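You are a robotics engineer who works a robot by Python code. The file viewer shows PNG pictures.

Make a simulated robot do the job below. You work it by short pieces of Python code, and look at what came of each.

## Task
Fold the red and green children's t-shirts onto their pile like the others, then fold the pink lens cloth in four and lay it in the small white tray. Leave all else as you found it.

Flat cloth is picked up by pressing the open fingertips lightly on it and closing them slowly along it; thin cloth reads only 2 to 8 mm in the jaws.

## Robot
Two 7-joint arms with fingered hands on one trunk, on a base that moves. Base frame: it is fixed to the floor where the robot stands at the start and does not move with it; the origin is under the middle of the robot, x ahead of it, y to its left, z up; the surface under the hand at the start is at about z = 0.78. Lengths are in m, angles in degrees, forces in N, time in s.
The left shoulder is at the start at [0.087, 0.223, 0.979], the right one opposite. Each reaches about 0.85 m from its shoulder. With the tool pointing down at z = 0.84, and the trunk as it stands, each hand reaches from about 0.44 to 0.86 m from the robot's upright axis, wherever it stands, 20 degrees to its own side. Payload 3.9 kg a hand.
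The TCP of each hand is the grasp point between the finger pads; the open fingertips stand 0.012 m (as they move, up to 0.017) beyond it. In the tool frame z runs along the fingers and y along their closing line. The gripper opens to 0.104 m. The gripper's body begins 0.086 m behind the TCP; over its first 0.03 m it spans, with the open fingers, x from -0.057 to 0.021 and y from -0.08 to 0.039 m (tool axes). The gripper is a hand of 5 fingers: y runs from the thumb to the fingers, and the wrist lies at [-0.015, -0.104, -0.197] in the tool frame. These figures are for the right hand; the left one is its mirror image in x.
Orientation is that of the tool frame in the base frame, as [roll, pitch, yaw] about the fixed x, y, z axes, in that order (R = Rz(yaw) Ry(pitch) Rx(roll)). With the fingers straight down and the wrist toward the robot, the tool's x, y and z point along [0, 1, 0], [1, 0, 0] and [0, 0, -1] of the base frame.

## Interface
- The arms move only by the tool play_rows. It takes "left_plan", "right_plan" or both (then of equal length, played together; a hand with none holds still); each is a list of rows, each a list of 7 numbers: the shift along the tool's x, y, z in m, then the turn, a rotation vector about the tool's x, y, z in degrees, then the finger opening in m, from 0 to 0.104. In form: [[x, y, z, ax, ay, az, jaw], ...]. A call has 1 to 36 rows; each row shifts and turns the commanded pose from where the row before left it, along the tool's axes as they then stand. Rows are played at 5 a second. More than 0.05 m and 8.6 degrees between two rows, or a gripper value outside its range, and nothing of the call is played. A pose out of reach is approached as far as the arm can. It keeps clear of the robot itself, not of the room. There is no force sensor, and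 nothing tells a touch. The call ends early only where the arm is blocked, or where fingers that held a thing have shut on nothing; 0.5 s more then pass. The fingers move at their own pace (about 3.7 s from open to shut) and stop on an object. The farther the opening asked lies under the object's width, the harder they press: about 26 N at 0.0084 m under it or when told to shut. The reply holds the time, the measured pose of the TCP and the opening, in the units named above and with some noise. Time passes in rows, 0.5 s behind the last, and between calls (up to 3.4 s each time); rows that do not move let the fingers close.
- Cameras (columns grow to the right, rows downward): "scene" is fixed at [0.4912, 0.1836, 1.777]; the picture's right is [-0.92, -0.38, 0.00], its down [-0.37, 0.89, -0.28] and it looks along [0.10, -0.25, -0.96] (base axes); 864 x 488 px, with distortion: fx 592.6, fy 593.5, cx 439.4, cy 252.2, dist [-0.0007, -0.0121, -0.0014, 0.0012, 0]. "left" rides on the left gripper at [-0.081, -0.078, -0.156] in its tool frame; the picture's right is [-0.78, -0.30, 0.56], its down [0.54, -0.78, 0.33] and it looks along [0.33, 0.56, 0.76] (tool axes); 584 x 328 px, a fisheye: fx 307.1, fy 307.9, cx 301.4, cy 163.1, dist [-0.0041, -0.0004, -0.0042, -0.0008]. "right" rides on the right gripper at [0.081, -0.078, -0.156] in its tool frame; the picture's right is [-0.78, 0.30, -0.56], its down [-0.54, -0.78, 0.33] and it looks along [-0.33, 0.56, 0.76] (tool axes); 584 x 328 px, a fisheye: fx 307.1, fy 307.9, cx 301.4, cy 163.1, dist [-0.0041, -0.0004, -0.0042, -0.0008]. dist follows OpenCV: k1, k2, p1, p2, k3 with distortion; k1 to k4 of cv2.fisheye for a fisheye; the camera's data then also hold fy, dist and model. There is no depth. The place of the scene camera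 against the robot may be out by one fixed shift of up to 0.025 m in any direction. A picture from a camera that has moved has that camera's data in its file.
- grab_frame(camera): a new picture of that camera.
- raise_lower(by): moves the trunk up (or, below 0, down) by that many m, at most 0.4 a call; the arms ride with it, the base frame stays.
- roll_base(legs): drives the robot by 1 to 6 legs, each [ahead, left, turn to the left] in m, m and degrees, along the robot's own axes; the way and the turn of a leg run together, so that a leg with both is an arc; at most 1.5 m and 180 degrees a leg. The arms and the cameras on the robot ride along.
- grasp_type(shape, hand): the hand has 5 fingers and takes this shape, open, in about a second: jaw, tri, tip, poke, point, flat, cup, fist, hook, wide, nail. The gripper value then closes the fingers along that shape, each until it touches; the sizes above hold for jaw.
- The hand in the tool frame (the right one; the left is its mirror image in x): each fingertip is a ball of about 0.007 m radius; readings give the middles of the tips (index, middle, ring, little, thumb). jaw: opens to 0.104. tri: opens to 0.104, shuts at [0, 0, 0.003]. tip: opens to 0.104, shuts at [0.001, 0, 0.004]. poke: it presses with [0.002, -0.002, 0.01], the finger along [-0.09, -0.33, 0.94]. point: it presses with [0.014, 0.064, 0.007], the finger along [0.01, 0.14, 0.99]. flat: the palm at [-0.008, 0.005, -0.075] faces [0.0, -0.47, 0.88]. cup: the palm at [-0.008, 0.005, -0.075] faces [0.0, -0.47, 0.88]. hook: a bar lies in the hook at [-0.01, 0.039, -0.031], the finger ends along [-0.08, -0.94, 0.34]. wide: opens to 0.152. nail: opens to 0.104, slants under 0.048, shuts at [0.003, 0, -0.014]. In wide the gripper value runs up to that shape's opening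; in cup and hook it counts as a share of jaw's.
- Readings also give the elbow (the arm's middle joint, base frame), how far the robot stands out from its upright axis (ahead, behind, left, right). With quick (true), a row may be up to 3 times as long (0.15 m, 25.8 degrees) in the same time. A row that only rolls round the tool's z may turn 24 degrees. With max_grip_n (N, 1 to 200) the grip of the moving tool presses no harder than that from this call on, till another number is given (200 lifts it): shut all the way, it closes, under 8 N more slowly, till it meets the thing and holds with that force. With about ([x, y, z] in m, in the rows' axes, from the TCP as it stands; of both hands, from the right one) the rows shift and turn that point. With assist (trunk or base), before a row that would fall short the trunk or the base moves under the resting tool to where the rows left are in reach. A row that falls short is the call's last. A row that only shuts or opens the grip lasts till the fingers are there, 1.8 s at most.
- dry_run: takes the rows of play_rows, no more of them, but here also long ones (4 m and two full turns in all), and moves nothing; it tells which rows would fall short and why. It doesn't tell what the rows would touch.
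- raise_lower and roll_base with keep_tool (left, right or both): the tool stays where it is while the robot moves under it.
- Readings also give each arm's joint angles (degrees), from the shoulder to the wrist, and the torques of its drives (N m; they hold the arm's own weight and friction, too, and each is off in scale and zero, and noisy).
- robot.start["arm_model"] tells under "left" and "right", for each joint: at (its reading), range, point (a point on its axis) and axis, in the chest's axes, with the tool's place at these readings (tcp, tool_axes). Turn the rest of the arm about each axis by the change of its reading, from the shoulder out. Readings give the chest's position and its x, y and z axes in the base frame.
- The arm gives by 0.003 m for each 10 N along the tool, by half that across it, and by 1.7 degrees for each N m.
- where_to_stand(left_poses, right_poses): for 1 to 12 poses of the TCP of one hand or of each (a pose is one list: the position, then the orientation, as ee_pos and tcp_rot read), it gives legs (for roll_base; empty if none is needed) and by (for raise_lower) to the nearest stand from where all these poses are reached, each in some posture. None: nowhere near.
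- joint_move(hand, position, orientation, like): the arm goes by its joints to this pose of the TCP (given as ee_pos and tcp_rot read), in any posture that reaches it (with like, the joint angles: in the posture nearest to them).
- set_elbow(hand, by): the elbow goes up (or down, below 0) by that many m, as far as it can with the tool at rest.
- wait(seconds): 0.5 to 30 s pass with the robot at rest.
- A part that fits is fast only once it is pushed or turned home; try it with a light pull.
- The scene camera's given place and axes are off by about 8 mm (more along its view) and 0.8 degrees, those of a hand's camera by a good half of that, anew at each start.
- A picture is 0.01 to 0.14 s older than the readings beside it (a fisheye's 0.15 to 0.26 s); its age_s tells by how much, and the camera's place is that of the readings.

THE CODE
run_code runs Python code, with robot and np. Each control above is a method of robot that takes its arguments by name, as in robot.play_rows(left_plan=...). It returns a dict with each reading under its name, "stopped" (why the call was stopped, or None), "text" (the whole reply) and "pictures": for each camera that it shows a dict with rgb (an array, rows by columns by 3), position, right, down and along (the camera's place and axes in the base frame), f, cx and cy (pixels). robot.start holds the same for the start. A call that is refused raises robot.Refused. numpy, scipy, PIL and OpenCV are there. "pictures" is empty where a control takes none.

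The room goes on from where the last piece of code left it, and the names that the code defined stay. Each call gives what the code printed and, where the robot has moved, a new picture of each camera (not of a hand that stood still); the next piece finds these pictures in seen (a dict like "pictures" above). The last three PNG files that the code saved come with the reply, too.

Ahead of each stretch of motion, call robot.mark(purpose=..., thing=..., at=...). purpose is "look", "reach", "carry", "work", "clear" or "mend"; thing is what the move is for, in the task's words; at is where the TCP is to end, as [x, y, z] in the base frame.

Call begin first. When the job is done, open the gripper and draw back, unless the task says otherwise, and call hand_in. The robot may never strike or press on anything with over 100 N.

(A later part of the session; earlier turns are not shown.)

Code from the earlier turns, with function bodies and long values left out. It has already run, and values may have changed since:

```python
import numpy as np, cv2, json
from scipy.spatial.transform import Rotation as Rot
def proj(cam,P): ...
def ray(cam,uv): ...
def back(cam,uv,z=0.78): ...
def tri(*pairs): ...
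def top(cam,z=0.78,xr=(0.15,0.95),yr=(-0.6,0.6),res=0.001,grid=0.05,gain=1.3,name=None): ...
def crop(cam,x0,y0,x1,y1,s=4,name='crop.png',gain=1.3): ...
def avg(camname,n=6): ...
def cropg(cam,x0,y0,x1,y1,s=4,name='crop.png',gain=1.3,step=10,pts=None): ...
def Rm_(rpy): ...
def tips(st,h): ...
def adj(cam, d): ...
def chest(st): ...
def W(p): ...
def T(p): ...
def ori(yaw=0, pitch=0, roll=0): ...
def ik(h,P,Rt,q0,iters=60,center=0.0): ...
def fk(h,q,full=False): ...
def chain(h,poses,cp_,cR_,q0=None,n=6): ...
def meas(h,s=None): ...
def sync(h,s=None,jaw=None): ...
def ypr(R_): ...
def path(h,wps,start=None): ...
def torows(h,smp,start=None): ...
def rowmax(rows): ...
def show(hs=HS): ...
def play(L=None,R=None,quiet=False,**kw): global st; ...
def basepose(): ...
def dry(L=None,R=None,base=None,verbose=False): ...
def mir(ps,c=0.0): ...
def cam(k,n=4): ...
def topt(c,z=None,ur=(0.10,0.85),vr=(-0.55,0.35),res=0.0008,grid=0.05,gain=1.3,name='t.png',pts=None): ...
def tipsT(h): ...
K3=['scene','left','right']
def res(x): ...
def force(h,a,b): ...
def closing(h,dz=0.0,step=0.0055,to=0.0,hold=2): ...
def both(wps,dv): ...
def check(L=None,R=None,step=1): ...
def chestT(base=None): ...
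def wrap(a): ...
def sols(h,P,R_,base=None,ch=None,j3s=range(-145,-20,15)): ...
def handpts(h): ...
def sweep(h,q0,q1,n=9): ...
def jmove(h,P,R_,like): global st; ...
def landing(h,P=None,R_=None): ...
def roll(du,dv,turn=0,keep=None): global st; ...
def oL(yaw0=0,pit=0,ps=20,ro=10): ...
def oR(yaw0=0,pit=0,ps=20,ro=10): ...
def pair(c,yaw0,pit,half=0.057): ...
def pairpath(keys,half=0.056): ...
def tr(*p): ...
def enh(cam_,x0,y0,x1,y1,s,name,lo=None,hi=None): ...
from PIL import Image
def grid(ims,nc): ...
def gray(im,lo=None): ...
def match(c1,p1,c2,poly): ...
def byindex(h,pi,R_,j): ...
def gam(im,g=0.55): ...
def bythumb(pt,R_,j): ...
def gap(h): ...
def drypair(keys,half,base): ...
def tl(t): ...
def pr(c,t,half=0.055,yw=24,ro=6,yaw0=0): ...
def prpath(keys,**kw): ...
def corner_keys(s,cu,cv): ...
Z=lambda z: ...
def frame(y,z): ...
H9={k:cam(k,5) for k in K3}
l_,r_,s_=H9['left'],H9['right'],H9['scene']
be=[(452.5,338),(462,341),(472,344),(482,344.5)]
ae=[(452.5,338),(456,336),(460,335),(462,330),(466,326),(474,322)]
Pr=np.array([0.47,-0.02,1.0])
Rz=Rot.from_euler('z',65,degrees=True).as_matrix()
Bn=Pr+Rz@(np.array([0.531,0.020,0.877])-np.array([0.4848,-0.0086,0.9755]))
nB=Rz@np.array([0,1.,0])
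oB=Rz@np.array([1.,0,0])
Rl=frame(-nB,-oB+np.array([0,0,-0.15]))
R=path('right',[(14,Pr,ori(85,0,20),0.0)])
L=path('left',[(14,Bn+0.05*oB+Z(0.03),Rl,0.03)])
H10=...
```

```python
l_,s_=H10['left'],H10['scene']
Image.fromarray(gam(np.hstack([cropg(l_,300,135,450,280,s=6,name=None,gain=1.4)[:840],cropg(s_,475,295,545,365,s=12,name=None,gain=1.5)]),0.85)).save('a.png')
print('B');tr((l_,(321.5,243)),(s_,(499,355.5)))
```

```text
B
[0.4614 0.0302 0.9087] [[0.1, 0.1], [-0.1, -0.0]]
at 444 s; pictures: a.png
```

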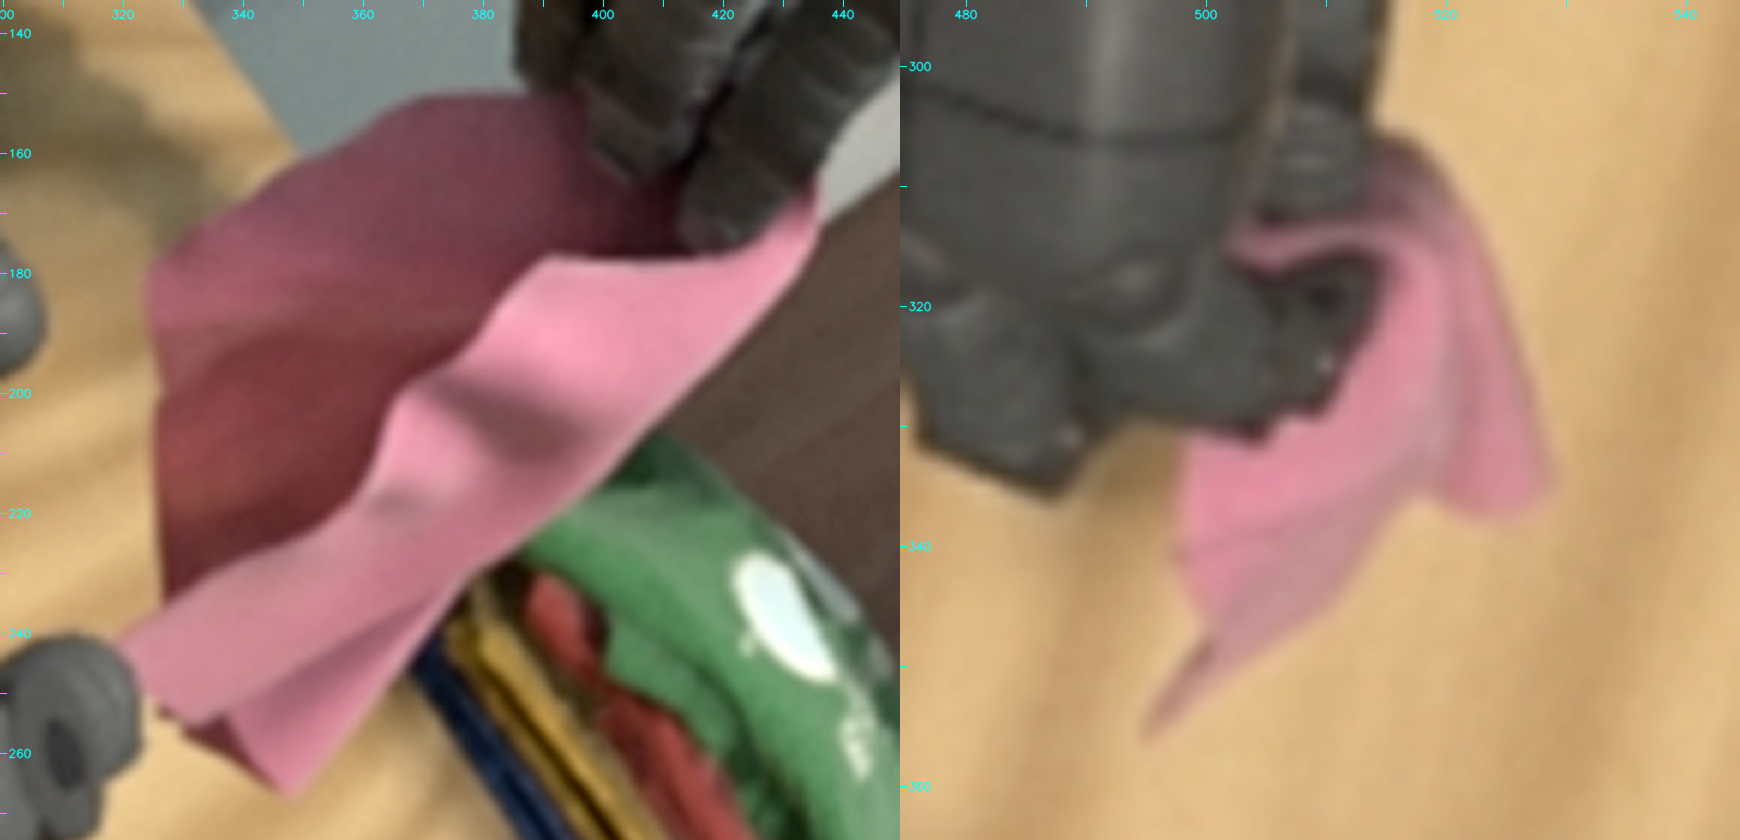

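```python
se=[(495,356.5),(500,351.5),(506,348),(511,344.5),(517,336)]
ae=[(495,356.5),(497,351),(500,346.5),(497.5,341),(498,331)]
B1=tr((l_,(316,243)),(s_,(495,356.5)))
for p in [(330,235),(345,226),(358,216)]: match(l_,p,s_,ae)
for p in [(325,250),(333,255)]: match(l_,p,s_,se)
for i in range(3):
    c=cam('scene',1); im=c['rgb'].astype(float)[335:365,485:515]; m=(im[...,0]>im[...,1]*1.25)&(im[...,2]>im[...,1]*0.95)
    ys,xs=np.nonzero(m); k=np.argmax(ys-0.5*xs); print(xs[k]+485,ys[k]+335)
```

```text
[0.4652 0.0331 0.9062] [[-0.9, -1.2], [0.8, 0.3]]
(330, 235) [0.4632 0.0177 0.9119] [500.  346.5] 1.4
(345, 226) [0.4635 0.0201 0.9291] [500.  346.5] 3.2
(358, 216) [0.4644 0.0223 0.944 ] [500.  346.5] 2.8
(325, 250) [0.4539 0.0152 0.8982] [506. 348.] 0.0
(333, 255) [ 0.4447 -0.0017  0.8916] [514.5 339.6] 0.0
502 349
502 349
501 351
at 448 s; pictures: none, as the robot has not moved
```

```python
Rl=frame((0.87,-0.46,-0.10),(-0.47,-0.84,-0.28)); Ql=np.array([0.456,0.010,0.9195]); print(ypr(Rl))
L=path('left',[(4,Ql-0.04*Rl[:,2],Rl,0.034),(5,Ql,Rl,0.034),(7,Ql,Rl,0.0),(2,None,None,0.0)])
if check(L):
    play(L,max_grip_n=9); print(gap('left'))
    H11={k:cam(k,3) for k in ('left',)}
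    Image.fromarray(gam(cropg(H11['left'],220,90,450,300,s=4,name=None,gain=1.5),0.8)).save('a.png')
```

```text
[ -8.8 -19.9 -72.8]
dry: every row is in reach
left pos [0.4565 0.0106 0.9199] ypr [ -8.6 -20.3 -73.1] err mm [0.5 0.6 0.4] open 0.0 q [ 38  48 -56  92 130 -40   3] elbow [0.22 0.41 1.02]
t 458.4 stopped None chest [-0.0004, -0.0261, 1.201]
(array([0.0122, 0.0138]), [[-0.0057, 0.0041, 0.0048], [0.0109, 0.0028, 0.0055], [0.0007, -0.0062, 0.0032]])
at 459 s; pictures: scene, left, a.png
```

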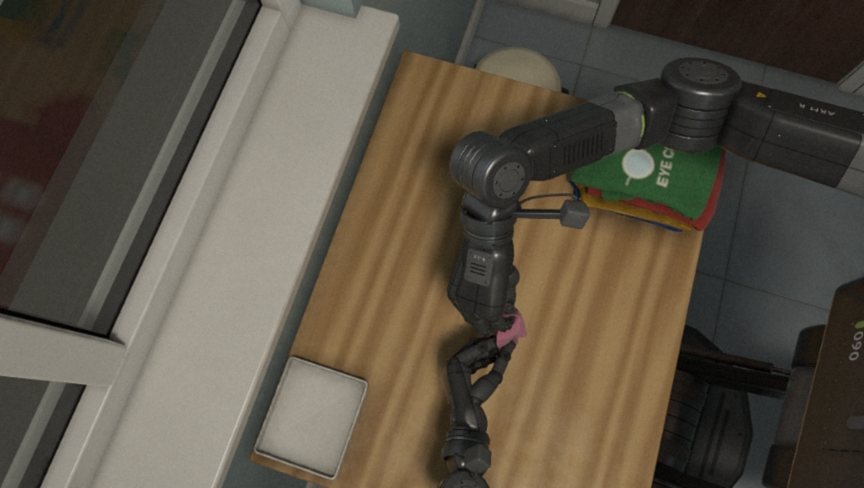

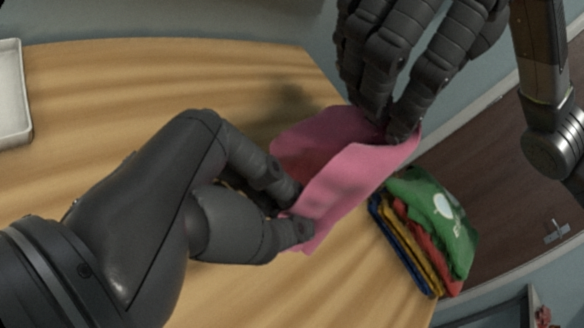

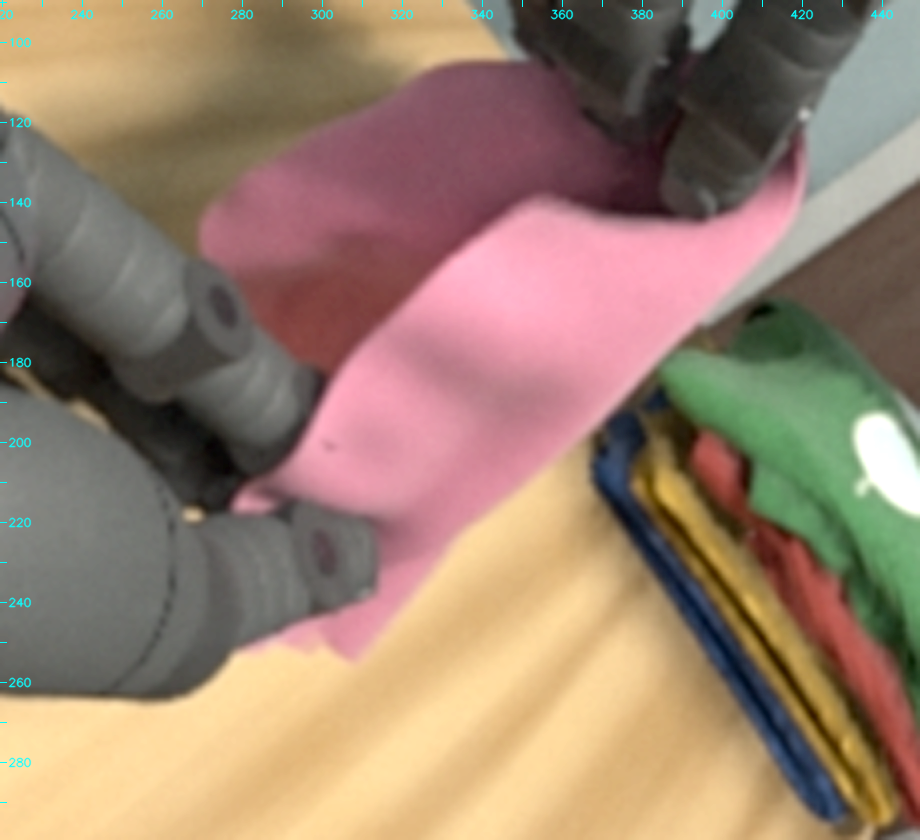

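```python
robot.mark(purpose='work',thing='pink lens cloth: first fold',at=W([0.46,-0.062,0.935]).tolist())
L=path('left',[(8,[0.459,0.024,0.926],ori(-10,-8,-47),0.0),(8,[0.46,0.036,0.935],ori(-12,5,-15),0.0)])
R=path('right',[(8,[0.466,-0.052,0.972],ori(50,0,36),0.0),(8,[0.462,-0.062,0.937],ori(18,3,52),0.0)])
print(np.round([np.linalg.norm(a[0]-b[0]) for a,b in zip(L,R)],3))
if check(L,R):
    play(L,R,max_grip_n=9); print(gap('left'),gap('right'))
    H12={k:cam(k,3) for k in K3}
    Image.fromarray(gam(np.hstack([cropg(H12['left'],260,60,520,328,s=3,name=None,gain=1.5),cropg(H12['right'],140,60,400,328,s=3,name=None,gain=1.6)]),0.8)).save('a.png')
```

```text
[0.086 0.085 0.084 0.084 0.085 0.086 0.088 0.089 0.089 0.09  0.091 0.092
 0.094 0.095 0.097 0.098]
dry: every row is in reach
left pos [0.46   0.0359 0.9357] ypr [-12.    4.8 -14.9] err mm [-0.  -0.1  0.7] open 0.0 q [ 68  51 -81 126  36 -65  81] elbow [0.28 0.42 1.12]
right pos [ 0.4612 -0.0624  0.9379] ypr [18.4  3.6 52. ] err mm [-0.8 -0.4  0.9] open 0.0035 q [ 42  38 -54 105  75 -39  41] elbow [ 0.18 -0.46  1.01]
t 463.3 stopped None chest [-0.0013, -0.0272, 1.2019]
(array([0.012 , 0.0147]), [[-0.0057, 0.0041, 0.0048], [0.0109, 0.0028, 0.0055], [-0.0003, -0.0066, 0.0037]]) (array([0.0142, 0.0149]), [[0.0068, 0.0087, 0.0042], [-0.0107, 0.0075, 0.0027], [-0.0004, -0.003, 0.0005]])
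at 465 s; pictures: scene, right, left, a.png
```

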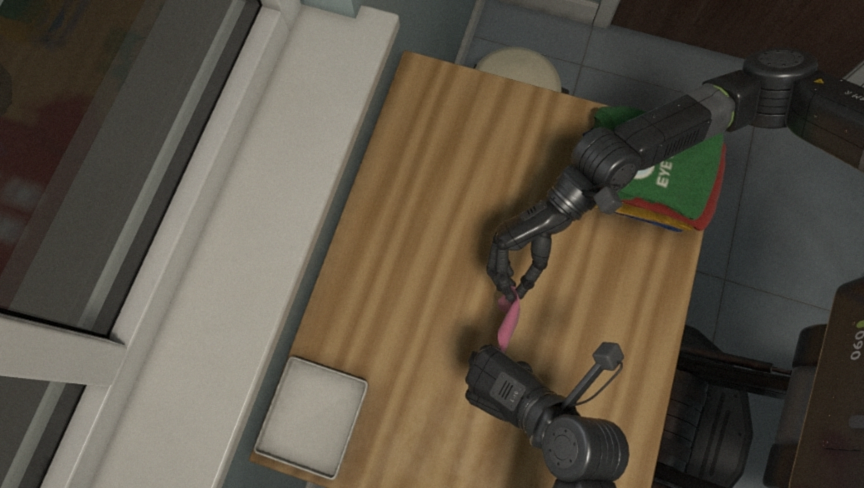

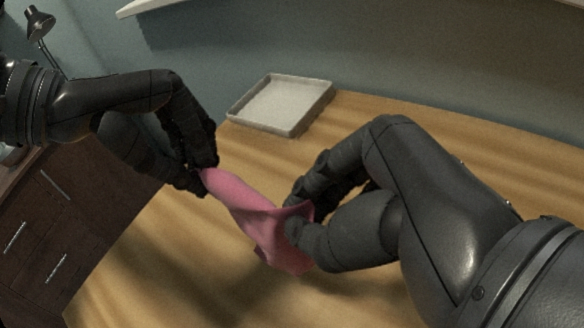

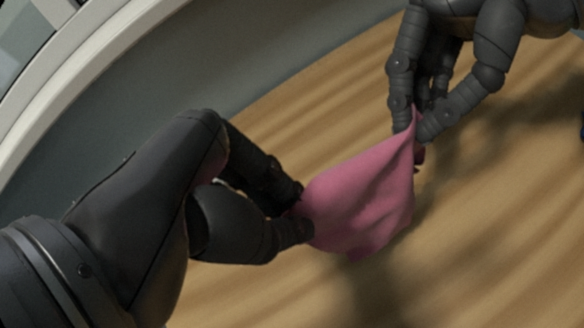

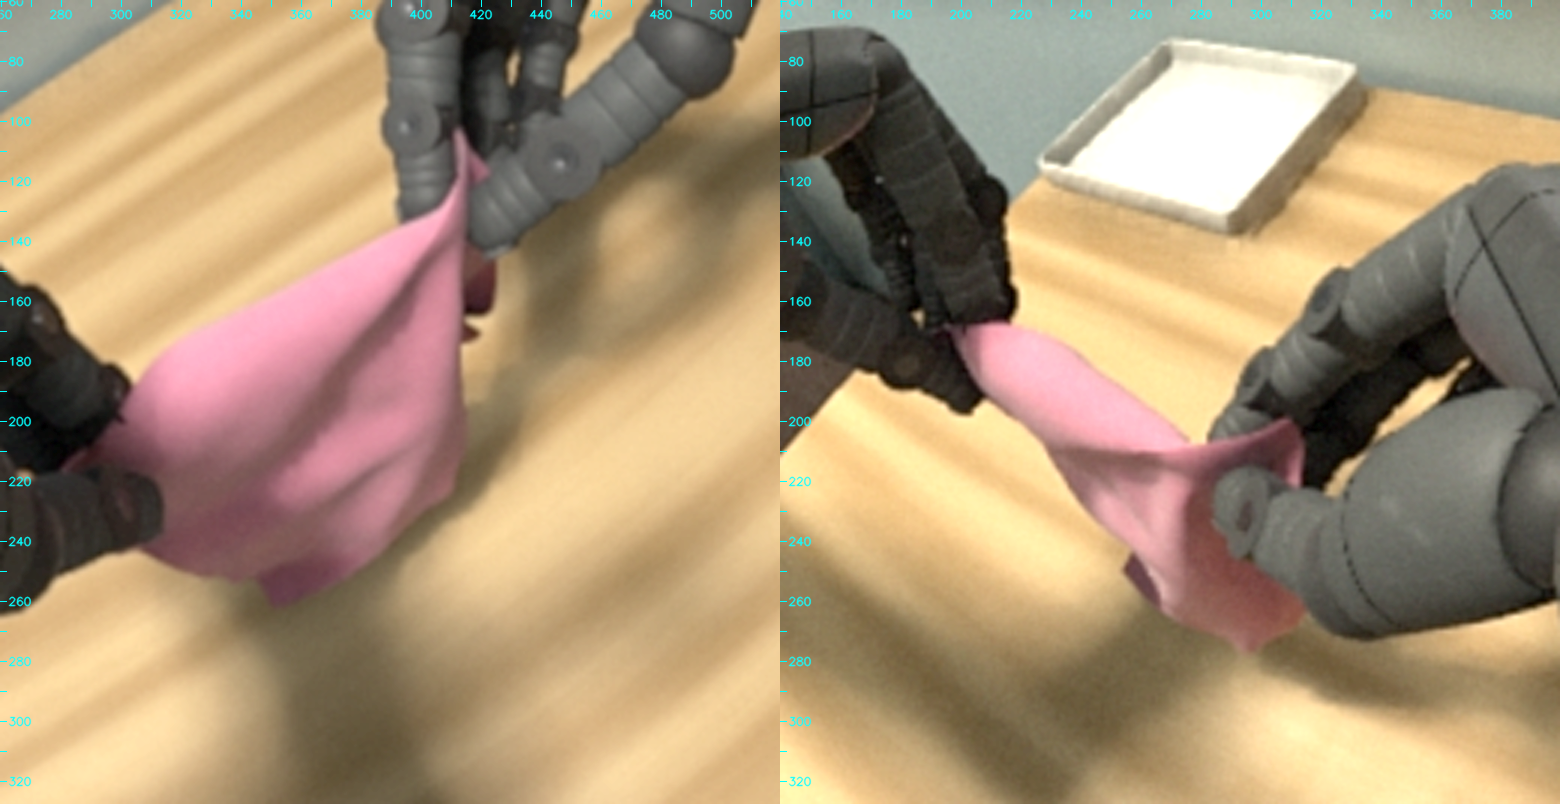

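```python
robot.mark(purpose='mend',thing='pink lens cloth: lay it out flat',at=W([0.40,-0.064,0.815]).tolist())
L=path('left',[(6,[0.535,0.037,0.915],ori(-12,12,-12),0.0),(6,[0.475,0.037,0.858],ori(-14,22,-10),0.0),(7,[0.40,0.037,0.812],ori(-15,32,-8),0.0)])
R=path('right',[(6,[0.537,-0.063,0.917],ori(24,10,44),0.0),(6,[0.477,-0.064,0.860],ori(36,20,30),0.0),(7,[0.402,-0.064,0.814],ori(48,28,14),0.0)])
if check(L,R):
    play(L,R,max_grip_n=9); print(gap('left'),gap('right'))
    H13={k:cam(k,4) for k in K3}
    Image.fromarray(gam(np.hstack([cropg(H13['left'],220,60,480,300,s=3,name=None,gain=1.5),cropg(H13['right'],140,60,400,300,s=3,name=None,gain=1.6)]),0.8)).save('a.png')
    Image.fromarray(gam(topt(H13['scene'],z=0.783,ur=(0.36,0.58),vr=(-0.13,0.11),res=0.0003,grid=0.02,gain=1.5,name=None),0.85)).save('b.png')
```

```text
dry: every row is in reach
left pos [0.4003 0.0373 0.8128] ypr [-15.3  31.9  -8.1] err mm [0.3 0.3 0.8] open 0.0 q [ 34  48 -91 124 -39 -66 103] elbow [0.2  0.41 1.  ]
right pos [ 0.403  -0.0639  0.8141] ypr [47.9 28.3 13.9] err mm [1.  0.1 0.1] open 0.0035 q [ 28  41 -63 109  44 -19  13] elbow [ 0.12 -0.46  0.97]
t 470.6 stopped None chest [-0.0022, -0.0273, 1.2007]
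(array([0.012 , 0.0136]), [[-0.0057, 0.0041, 0.0048], [0.0109, 0.0028, 0.0055], [0.0006, -0.0061, 0.0045]]) (array([0.0142, 0.0149]), [[0.0068, 0.0087, 0.0042], [-0.0107, 0.0075, 0.0027], [-0.0004, -0.003, 0.0005]])
at 471 s; pictures: scene, right, left, a.png, b.png
```

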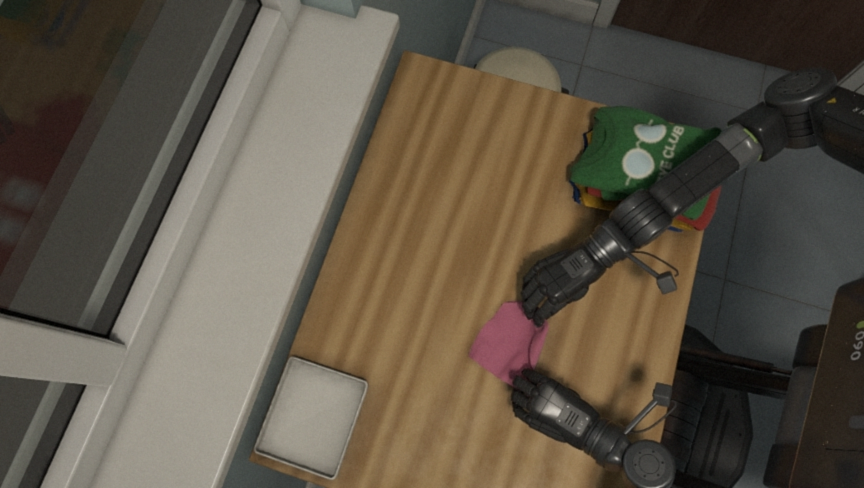

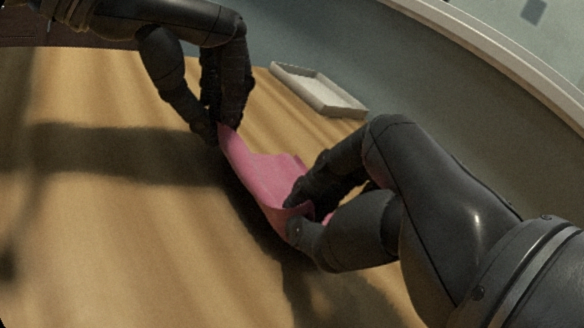

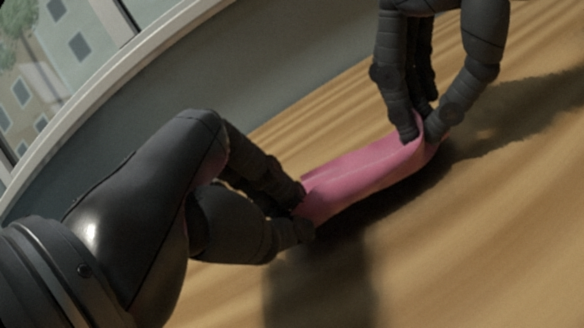

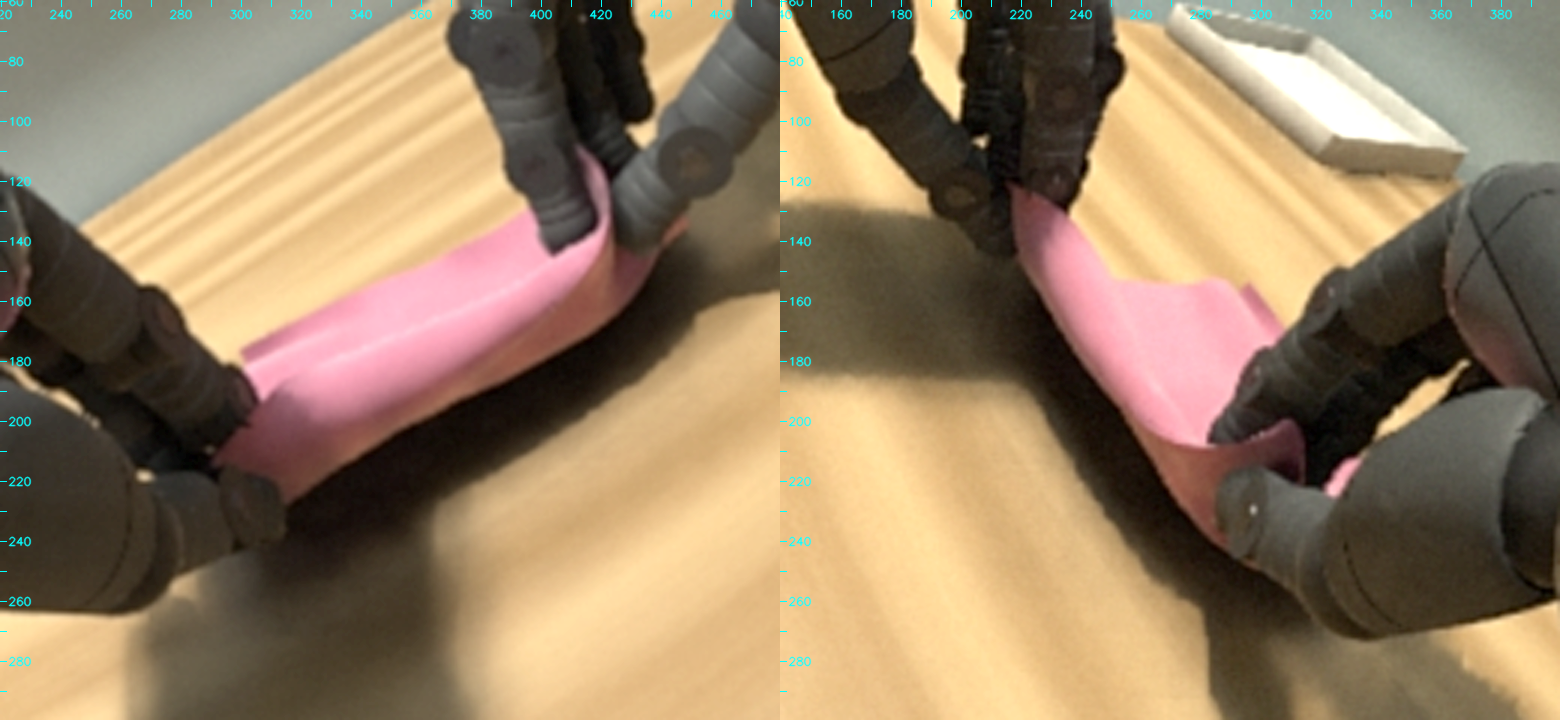

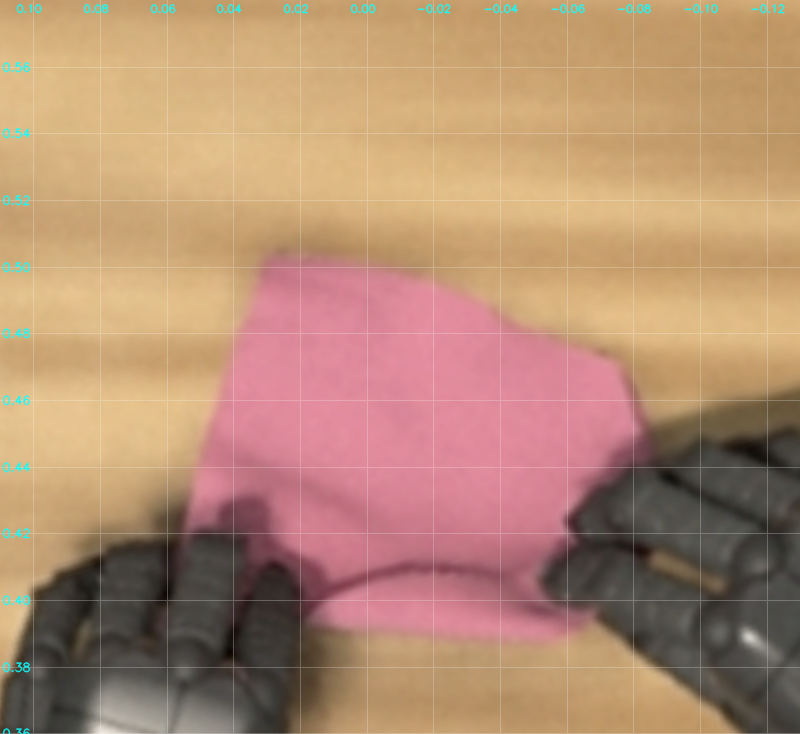

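```python
L=path('left',[(3,[0.388,0.040,0.802],ori(-15,32,-6),0.0),(4,[0.380,0.041,0.806],ori(-15,28,-6),0.024),(3,[0.355,0.046,0.812],ori(-16,18,-6),0.03),(6,[0.35,0.085,0.875],ori(-28,2,-6),0.03)])
R=path('right',[(3,[0.394,-0.064,0.803],ori(48,28,10),0.0),(4,[0.388,-0.070,0.807],ori(46,25,9),0.024),(3,[0.364,-0.082,0.813],ori(42,16,8),0.03),(6,[0.35,-0.125,0.875],ori(36,2,6),0.03)])
if check(L,R):
    play(L,R,max_grip_n=9)
    H14={k:cam(k,6) for k in K3}
    Image.fromarray(gam(np.hstack([cropg(H14['left'],240,40,480,280,s=3,name=None,gain=1.5),cropg(H14['right'],120,40,360,280,s=3,name=None,gain=1.6)]),0.8)).save('a.png')
    Image.fromarray(gam(topt(H14['scene'],z=0.783,ur=(0.32,0.54),vr=(-0.14,0.10),res=0.0003,grid=0.02,gain=1.5,name=None),0.85)).save('b.png')
```

```text
dry: every row is in reach
left pos [0.3503 0.0854 0.8758] ypr [-28.4   1.7  -5.9] err mm [0.3 0.4 0.8] open 0.0307 q [ 58  64 -88 140  26 -59  68] elbow [0.22 0.46 1.11]
right pos [ 0.3499 -0.1247  0.8755] ypr [35.8  2.1  5.8] err mm [-0.1  0.3  0.5] open 0.0304 q [ 30  42 -52 131  38 -71  29] elbow [ 0.13 -0.47  0.98]
t 474.7 stopped None chest [-0.0023, -0.027, 1.2013]
at 475 s; pictures: scene, right, left, a.png, b.png
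```

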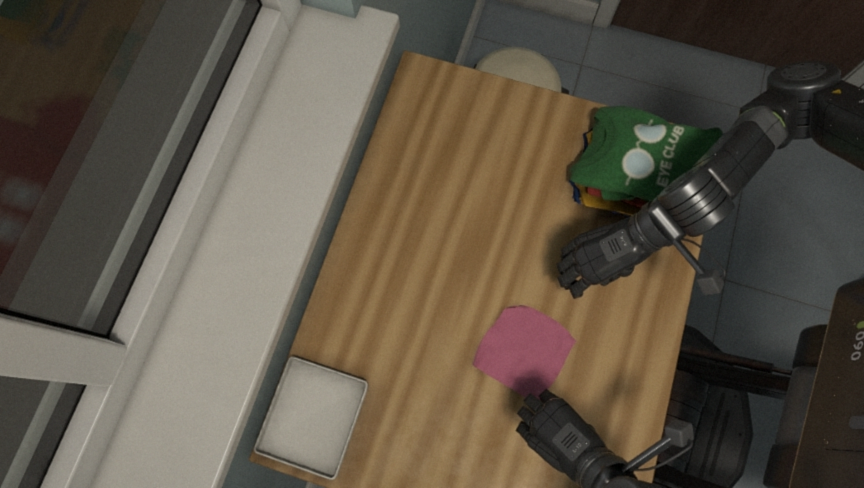

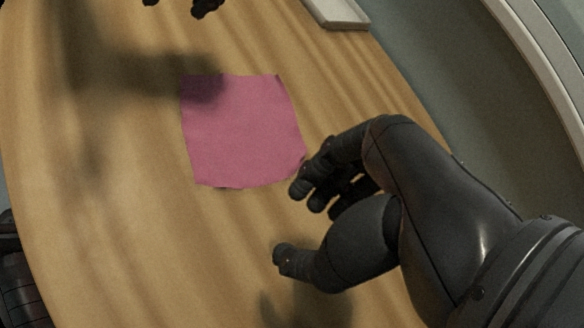

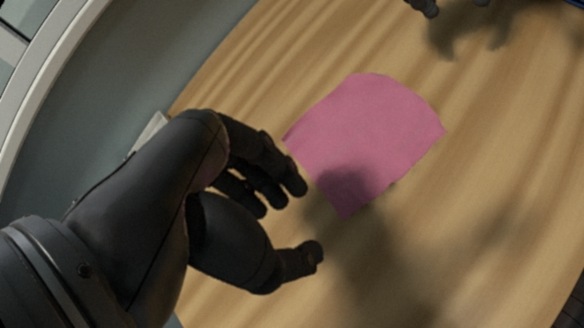

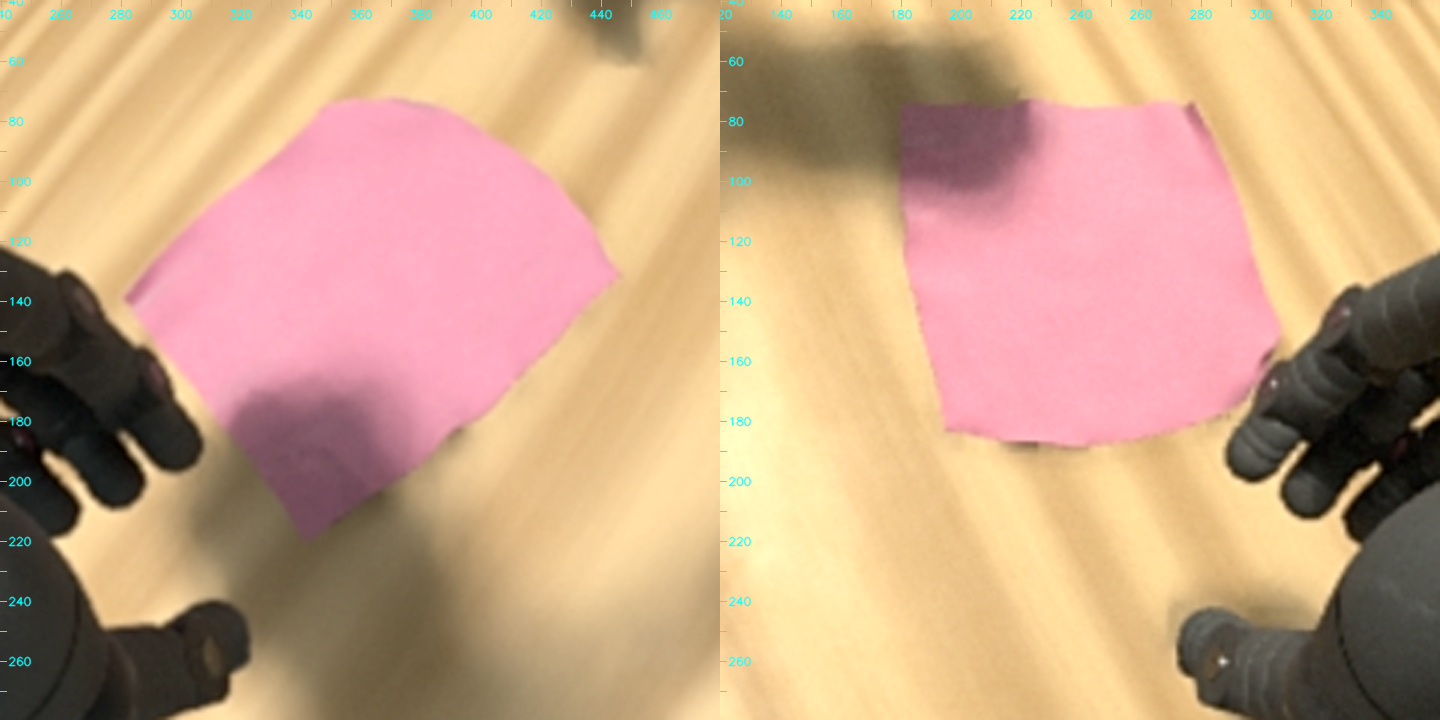

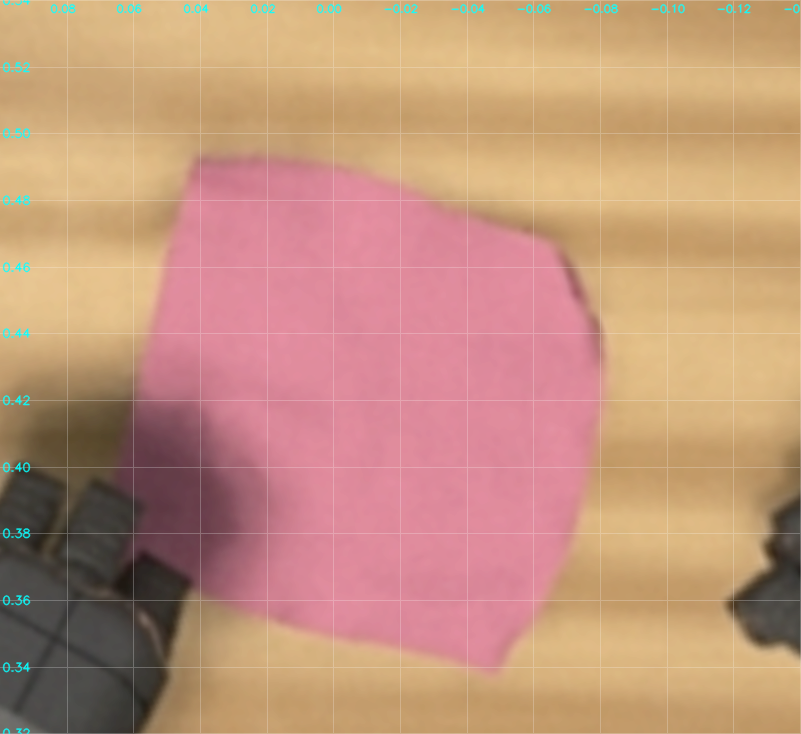

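```python
import inspect
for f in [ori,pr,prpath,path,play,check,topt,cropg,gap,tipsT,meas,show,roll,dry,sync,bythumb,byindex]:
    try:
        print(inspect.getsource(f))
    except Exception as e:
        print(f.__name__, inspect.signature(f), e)
S0={k:robot.grab_frame(camera=k) for k in ['scene','left','right']}
print(type(S0['scene']), list(S0['scene'].keys()))
```

```text
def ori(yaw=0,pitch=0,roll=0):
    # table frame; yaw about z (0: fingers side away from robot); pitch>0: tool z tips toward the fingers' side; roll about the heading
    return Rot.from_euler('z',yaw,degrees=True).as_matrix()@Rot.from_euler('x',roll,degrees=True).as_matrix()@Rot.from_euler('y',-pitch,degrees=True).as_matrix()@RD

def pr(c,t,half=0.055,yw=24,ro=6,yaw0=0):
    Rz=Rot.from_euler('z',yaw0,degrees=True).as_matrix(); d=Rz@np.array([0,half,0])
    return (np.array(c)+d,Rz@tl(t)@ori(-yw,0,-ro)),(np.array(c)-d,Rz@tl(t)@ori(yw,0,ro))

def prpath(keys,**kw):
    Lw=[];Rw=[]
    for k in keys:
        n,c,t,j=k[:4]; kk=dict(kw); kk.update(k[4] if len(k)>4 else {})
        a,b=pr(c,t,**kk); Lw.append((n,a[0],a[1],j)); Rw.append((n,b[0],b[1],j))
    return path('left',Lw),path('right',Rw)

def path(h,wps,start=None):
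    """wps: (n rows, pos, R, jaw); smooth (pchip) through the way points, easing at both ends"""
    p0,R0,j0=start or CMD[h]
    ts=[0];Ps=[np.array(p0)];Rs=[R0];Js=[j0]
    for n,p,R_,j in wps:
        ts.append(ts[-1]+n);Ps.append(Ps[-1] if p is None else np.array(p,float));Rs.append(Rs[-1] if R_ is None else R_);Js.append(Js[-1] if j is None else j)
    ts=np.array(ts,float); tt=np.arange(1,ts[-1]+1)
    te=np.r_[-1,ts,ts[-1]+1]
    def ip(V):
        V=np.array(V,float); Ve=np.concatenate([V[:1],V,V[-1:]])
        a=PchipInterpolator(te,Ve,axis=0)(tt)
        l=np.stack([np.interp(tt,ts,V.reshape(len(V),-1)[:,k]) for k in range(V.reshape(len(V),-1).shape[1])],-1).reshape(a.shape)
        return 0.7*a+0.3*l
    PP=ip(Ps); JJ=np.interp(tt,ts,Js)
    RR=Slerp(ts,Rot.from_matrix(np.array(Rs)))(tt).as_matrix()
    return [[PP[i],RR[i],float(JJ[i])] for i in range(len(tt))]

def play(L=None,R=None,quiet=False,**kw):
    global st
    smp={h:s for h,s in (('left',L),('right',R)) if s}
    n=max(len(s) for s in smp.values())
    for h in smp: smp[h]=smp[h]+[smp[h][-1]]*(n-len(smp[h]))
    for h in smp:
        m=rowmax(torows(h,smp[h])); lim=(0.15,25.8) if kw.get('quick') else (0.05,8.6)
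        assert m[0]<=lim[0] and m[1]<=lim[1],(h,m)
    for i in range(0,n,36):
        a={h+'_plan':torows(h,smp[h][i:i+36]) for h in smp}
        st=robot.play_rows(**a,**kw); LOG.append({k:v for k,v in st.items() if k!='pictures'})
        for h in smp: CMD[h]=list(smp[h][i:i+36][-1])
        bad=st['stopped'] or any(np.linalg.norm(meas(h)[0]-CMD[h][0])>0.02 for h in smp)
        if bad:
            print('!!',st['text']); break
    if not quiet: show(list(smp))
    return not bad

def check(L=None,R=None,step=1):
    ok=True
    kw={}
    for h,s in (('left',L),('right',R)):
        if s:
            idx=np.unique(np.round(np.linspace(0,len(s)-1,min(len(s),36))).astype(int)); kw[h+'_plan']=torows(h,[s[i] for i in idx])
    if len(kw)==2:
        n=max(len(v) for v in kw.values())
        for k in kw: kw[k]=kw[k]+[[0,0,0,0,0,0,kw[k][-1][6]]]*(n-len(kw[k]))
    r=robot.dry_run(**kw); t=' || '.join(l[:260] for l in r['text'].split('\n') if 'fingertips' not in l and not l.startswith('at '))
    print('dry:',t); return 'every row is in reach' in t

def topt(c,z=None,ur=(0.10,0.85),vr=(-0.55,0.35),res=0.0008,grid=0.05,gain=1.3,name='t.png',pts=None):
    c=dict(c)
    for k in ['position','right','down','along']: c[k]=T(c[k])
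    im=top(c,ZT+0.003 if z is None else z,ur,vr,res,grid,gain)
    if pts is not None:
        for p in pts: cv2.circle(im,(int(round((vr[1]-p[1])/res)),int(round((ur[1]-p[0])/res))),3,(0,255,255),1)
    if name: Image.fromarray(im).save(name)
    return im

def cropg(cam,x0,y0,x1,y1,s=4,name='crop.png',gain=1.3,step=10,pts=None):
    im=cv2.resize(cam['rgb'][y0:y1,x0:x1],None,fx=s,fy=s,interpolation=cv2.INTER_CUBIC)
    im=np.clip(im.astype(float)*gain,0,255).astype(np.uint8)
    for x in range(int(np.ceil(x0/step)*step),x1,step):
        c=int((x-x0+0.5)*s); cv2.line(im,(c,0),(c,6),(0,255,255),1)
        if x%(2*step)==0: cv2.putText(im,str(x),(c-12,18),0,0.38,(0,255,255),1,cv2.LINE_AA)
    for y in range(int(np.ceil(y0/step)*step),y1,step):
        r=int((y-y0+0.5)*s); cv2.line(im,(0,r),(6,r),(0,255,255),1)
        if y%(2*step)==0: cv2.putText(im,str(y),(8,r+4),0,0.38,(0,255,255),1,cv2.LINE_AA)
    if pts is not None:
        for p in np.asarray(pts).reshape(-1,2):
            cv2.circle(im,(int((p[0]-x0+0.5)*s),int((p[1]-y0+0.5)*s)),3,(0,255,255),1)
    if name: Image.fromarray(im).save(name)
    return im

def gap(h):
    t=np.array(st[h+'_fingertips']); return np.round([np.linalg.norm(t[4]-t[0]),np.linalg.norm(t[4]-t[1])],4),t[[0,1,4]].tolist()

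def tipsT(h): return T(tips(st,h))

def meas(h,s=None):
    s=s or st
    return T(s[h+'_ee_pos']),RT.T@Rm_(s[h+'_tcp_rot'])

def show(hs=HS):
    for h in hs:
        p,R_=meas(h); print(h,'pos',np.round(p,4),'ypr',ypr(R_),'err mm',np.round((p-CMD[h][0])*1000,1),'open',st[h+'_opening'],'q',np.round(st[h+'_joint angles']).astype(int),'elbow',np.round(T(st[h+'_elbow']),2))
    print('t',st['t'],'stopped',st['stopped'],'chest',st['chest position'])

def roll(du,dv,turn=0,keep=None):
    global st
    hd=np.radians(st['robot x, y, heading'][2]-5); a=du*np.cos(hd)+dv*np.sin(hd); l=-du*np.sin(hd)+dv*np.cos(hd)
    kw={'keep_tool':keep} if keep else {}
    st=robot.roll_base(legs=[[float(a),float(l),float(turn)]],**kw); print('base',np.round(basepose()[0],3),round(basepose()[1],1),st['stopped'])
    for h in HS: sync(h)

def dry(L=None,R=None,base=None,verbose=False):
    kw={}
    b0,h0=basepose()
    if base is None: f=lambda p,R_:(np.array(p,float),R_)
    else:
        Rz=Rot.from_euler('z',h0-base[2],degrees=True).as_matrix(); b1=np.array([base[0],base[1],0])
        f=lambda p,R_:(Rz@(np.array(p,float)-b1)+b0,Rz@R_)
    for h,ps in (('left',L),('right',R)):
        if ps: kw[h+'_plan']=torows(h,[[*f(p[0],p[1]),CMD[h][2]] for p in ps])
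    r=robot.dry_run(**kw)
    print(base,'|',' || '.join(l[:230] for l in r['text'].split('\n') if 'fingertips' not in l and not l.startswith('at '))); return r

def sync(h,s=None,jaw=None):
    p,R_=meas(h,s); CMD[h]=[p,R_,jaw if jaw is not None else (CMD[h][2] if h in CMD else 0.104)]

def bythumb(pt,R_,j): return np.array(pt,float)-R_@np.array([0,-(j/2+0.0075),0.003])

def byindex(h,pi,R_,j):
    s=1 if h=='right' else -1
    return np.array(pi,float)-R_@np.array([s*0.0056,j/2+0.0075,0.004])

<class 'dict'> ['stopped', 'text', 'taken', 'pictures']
at 475 s; pictures: none, as the robot has not moved
```

```python
H15={k:S0[k]['pictures'][k] for k in S0}
Image.fromarray(H15['scene']['rgb']).save('s.png')
topt(H15['scene'],0.779,(0.25,0.82),(-0.25,0.32),0.0007,0.05,1.3,'t.png')
a=np.hstack([gam(H15['left']['rgb'],0.8),gam(H15['right']['rgb'],0.8)])
Image.fromarray(cv2.resize(a,None,fx=1.5,fy=1.5,interpolation=cv2.INTER_CUBIC)).save('h.png')
```

```text
at 475 s; pictures: s.png, t.png, h.png
```

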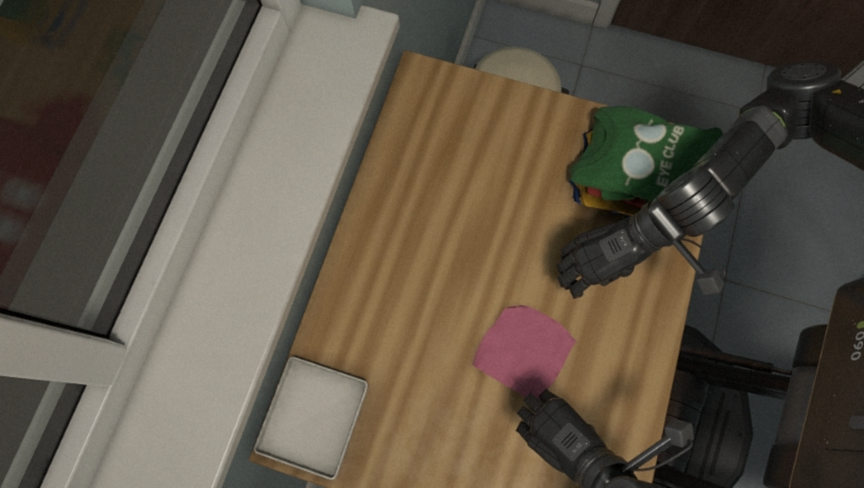

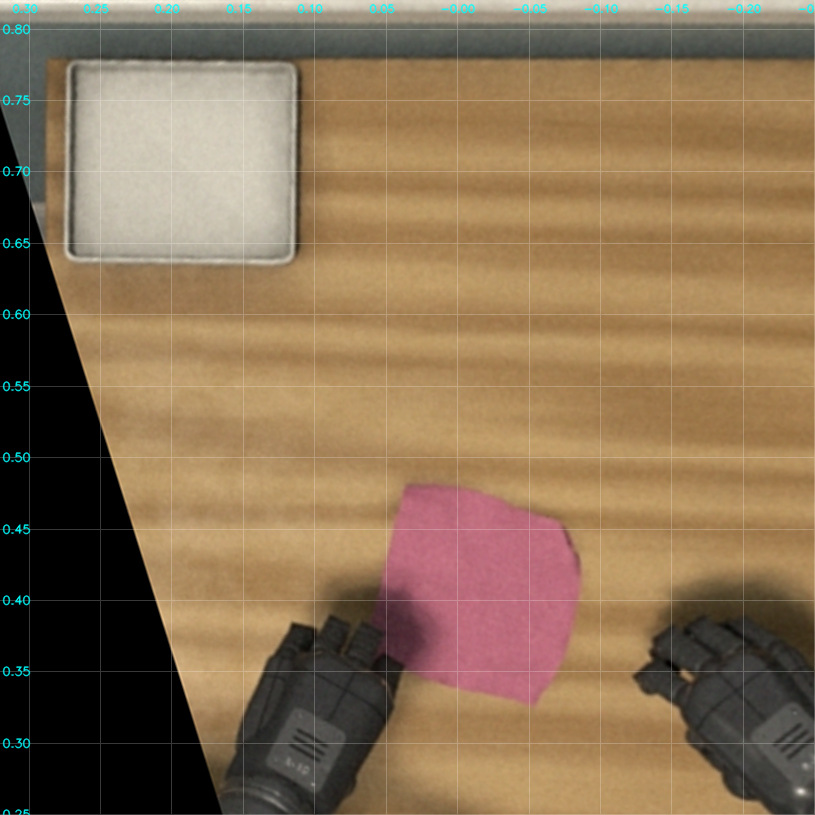

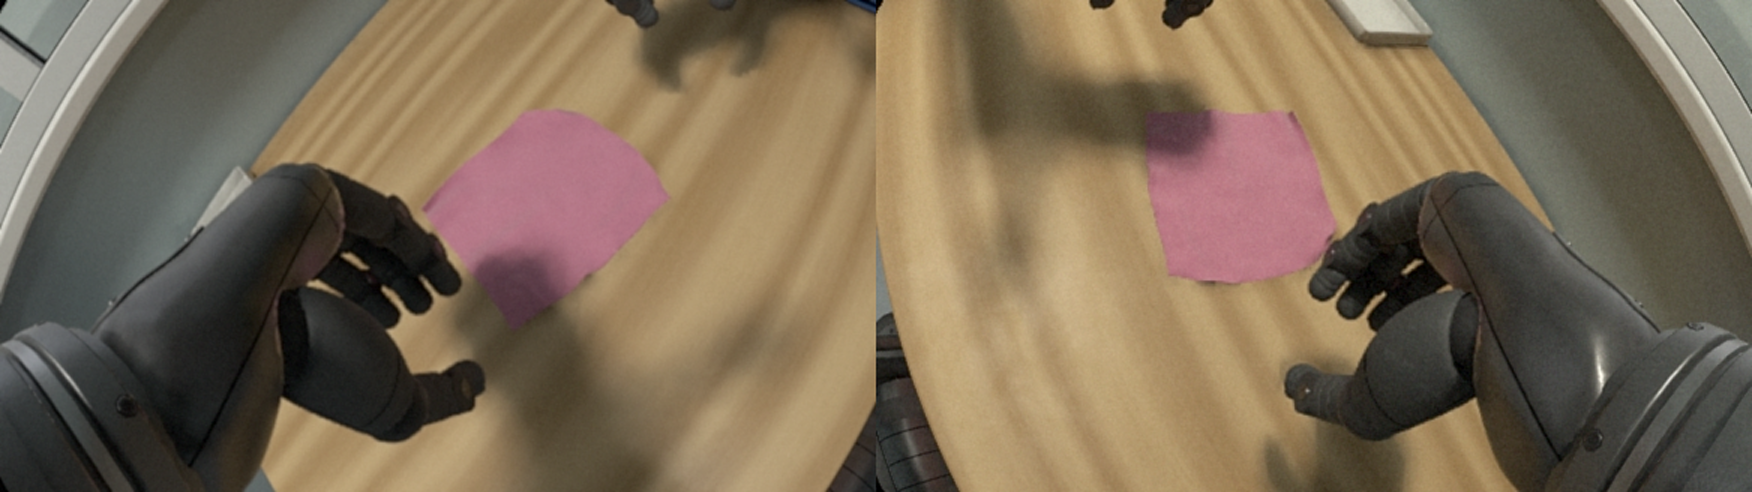

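```python
ims=[topt(H15[k],0.779,(0.30,0.53),(-0.13,0.10),0.0004,0.02,1.3,None) for k in ['scene','left','right']]
Image.fromarray(np.hstack(ims)).save('t.png')
a=cropg(H15['right'],160,55,330,205,5,None,1.3); b=cropg(H15['left'],270,60,460,230,5,None,1.3)
H_=max(a.shape[0],b.shape[0]); a=np.pad(a,((0,H_-a.shape[0]),(0,0),(0,0))); b=np.pad(b,((0,H_-b.shape[0]),(0,0),(0,0)))
Image.fromarray(np.hstack([b,a])).save('h.png')
cropg(H15['scene'],460,290,590,410,7,'c.png',1.4)
```

```text
at 475 s; pictures: t.png, h.png, c.png
```

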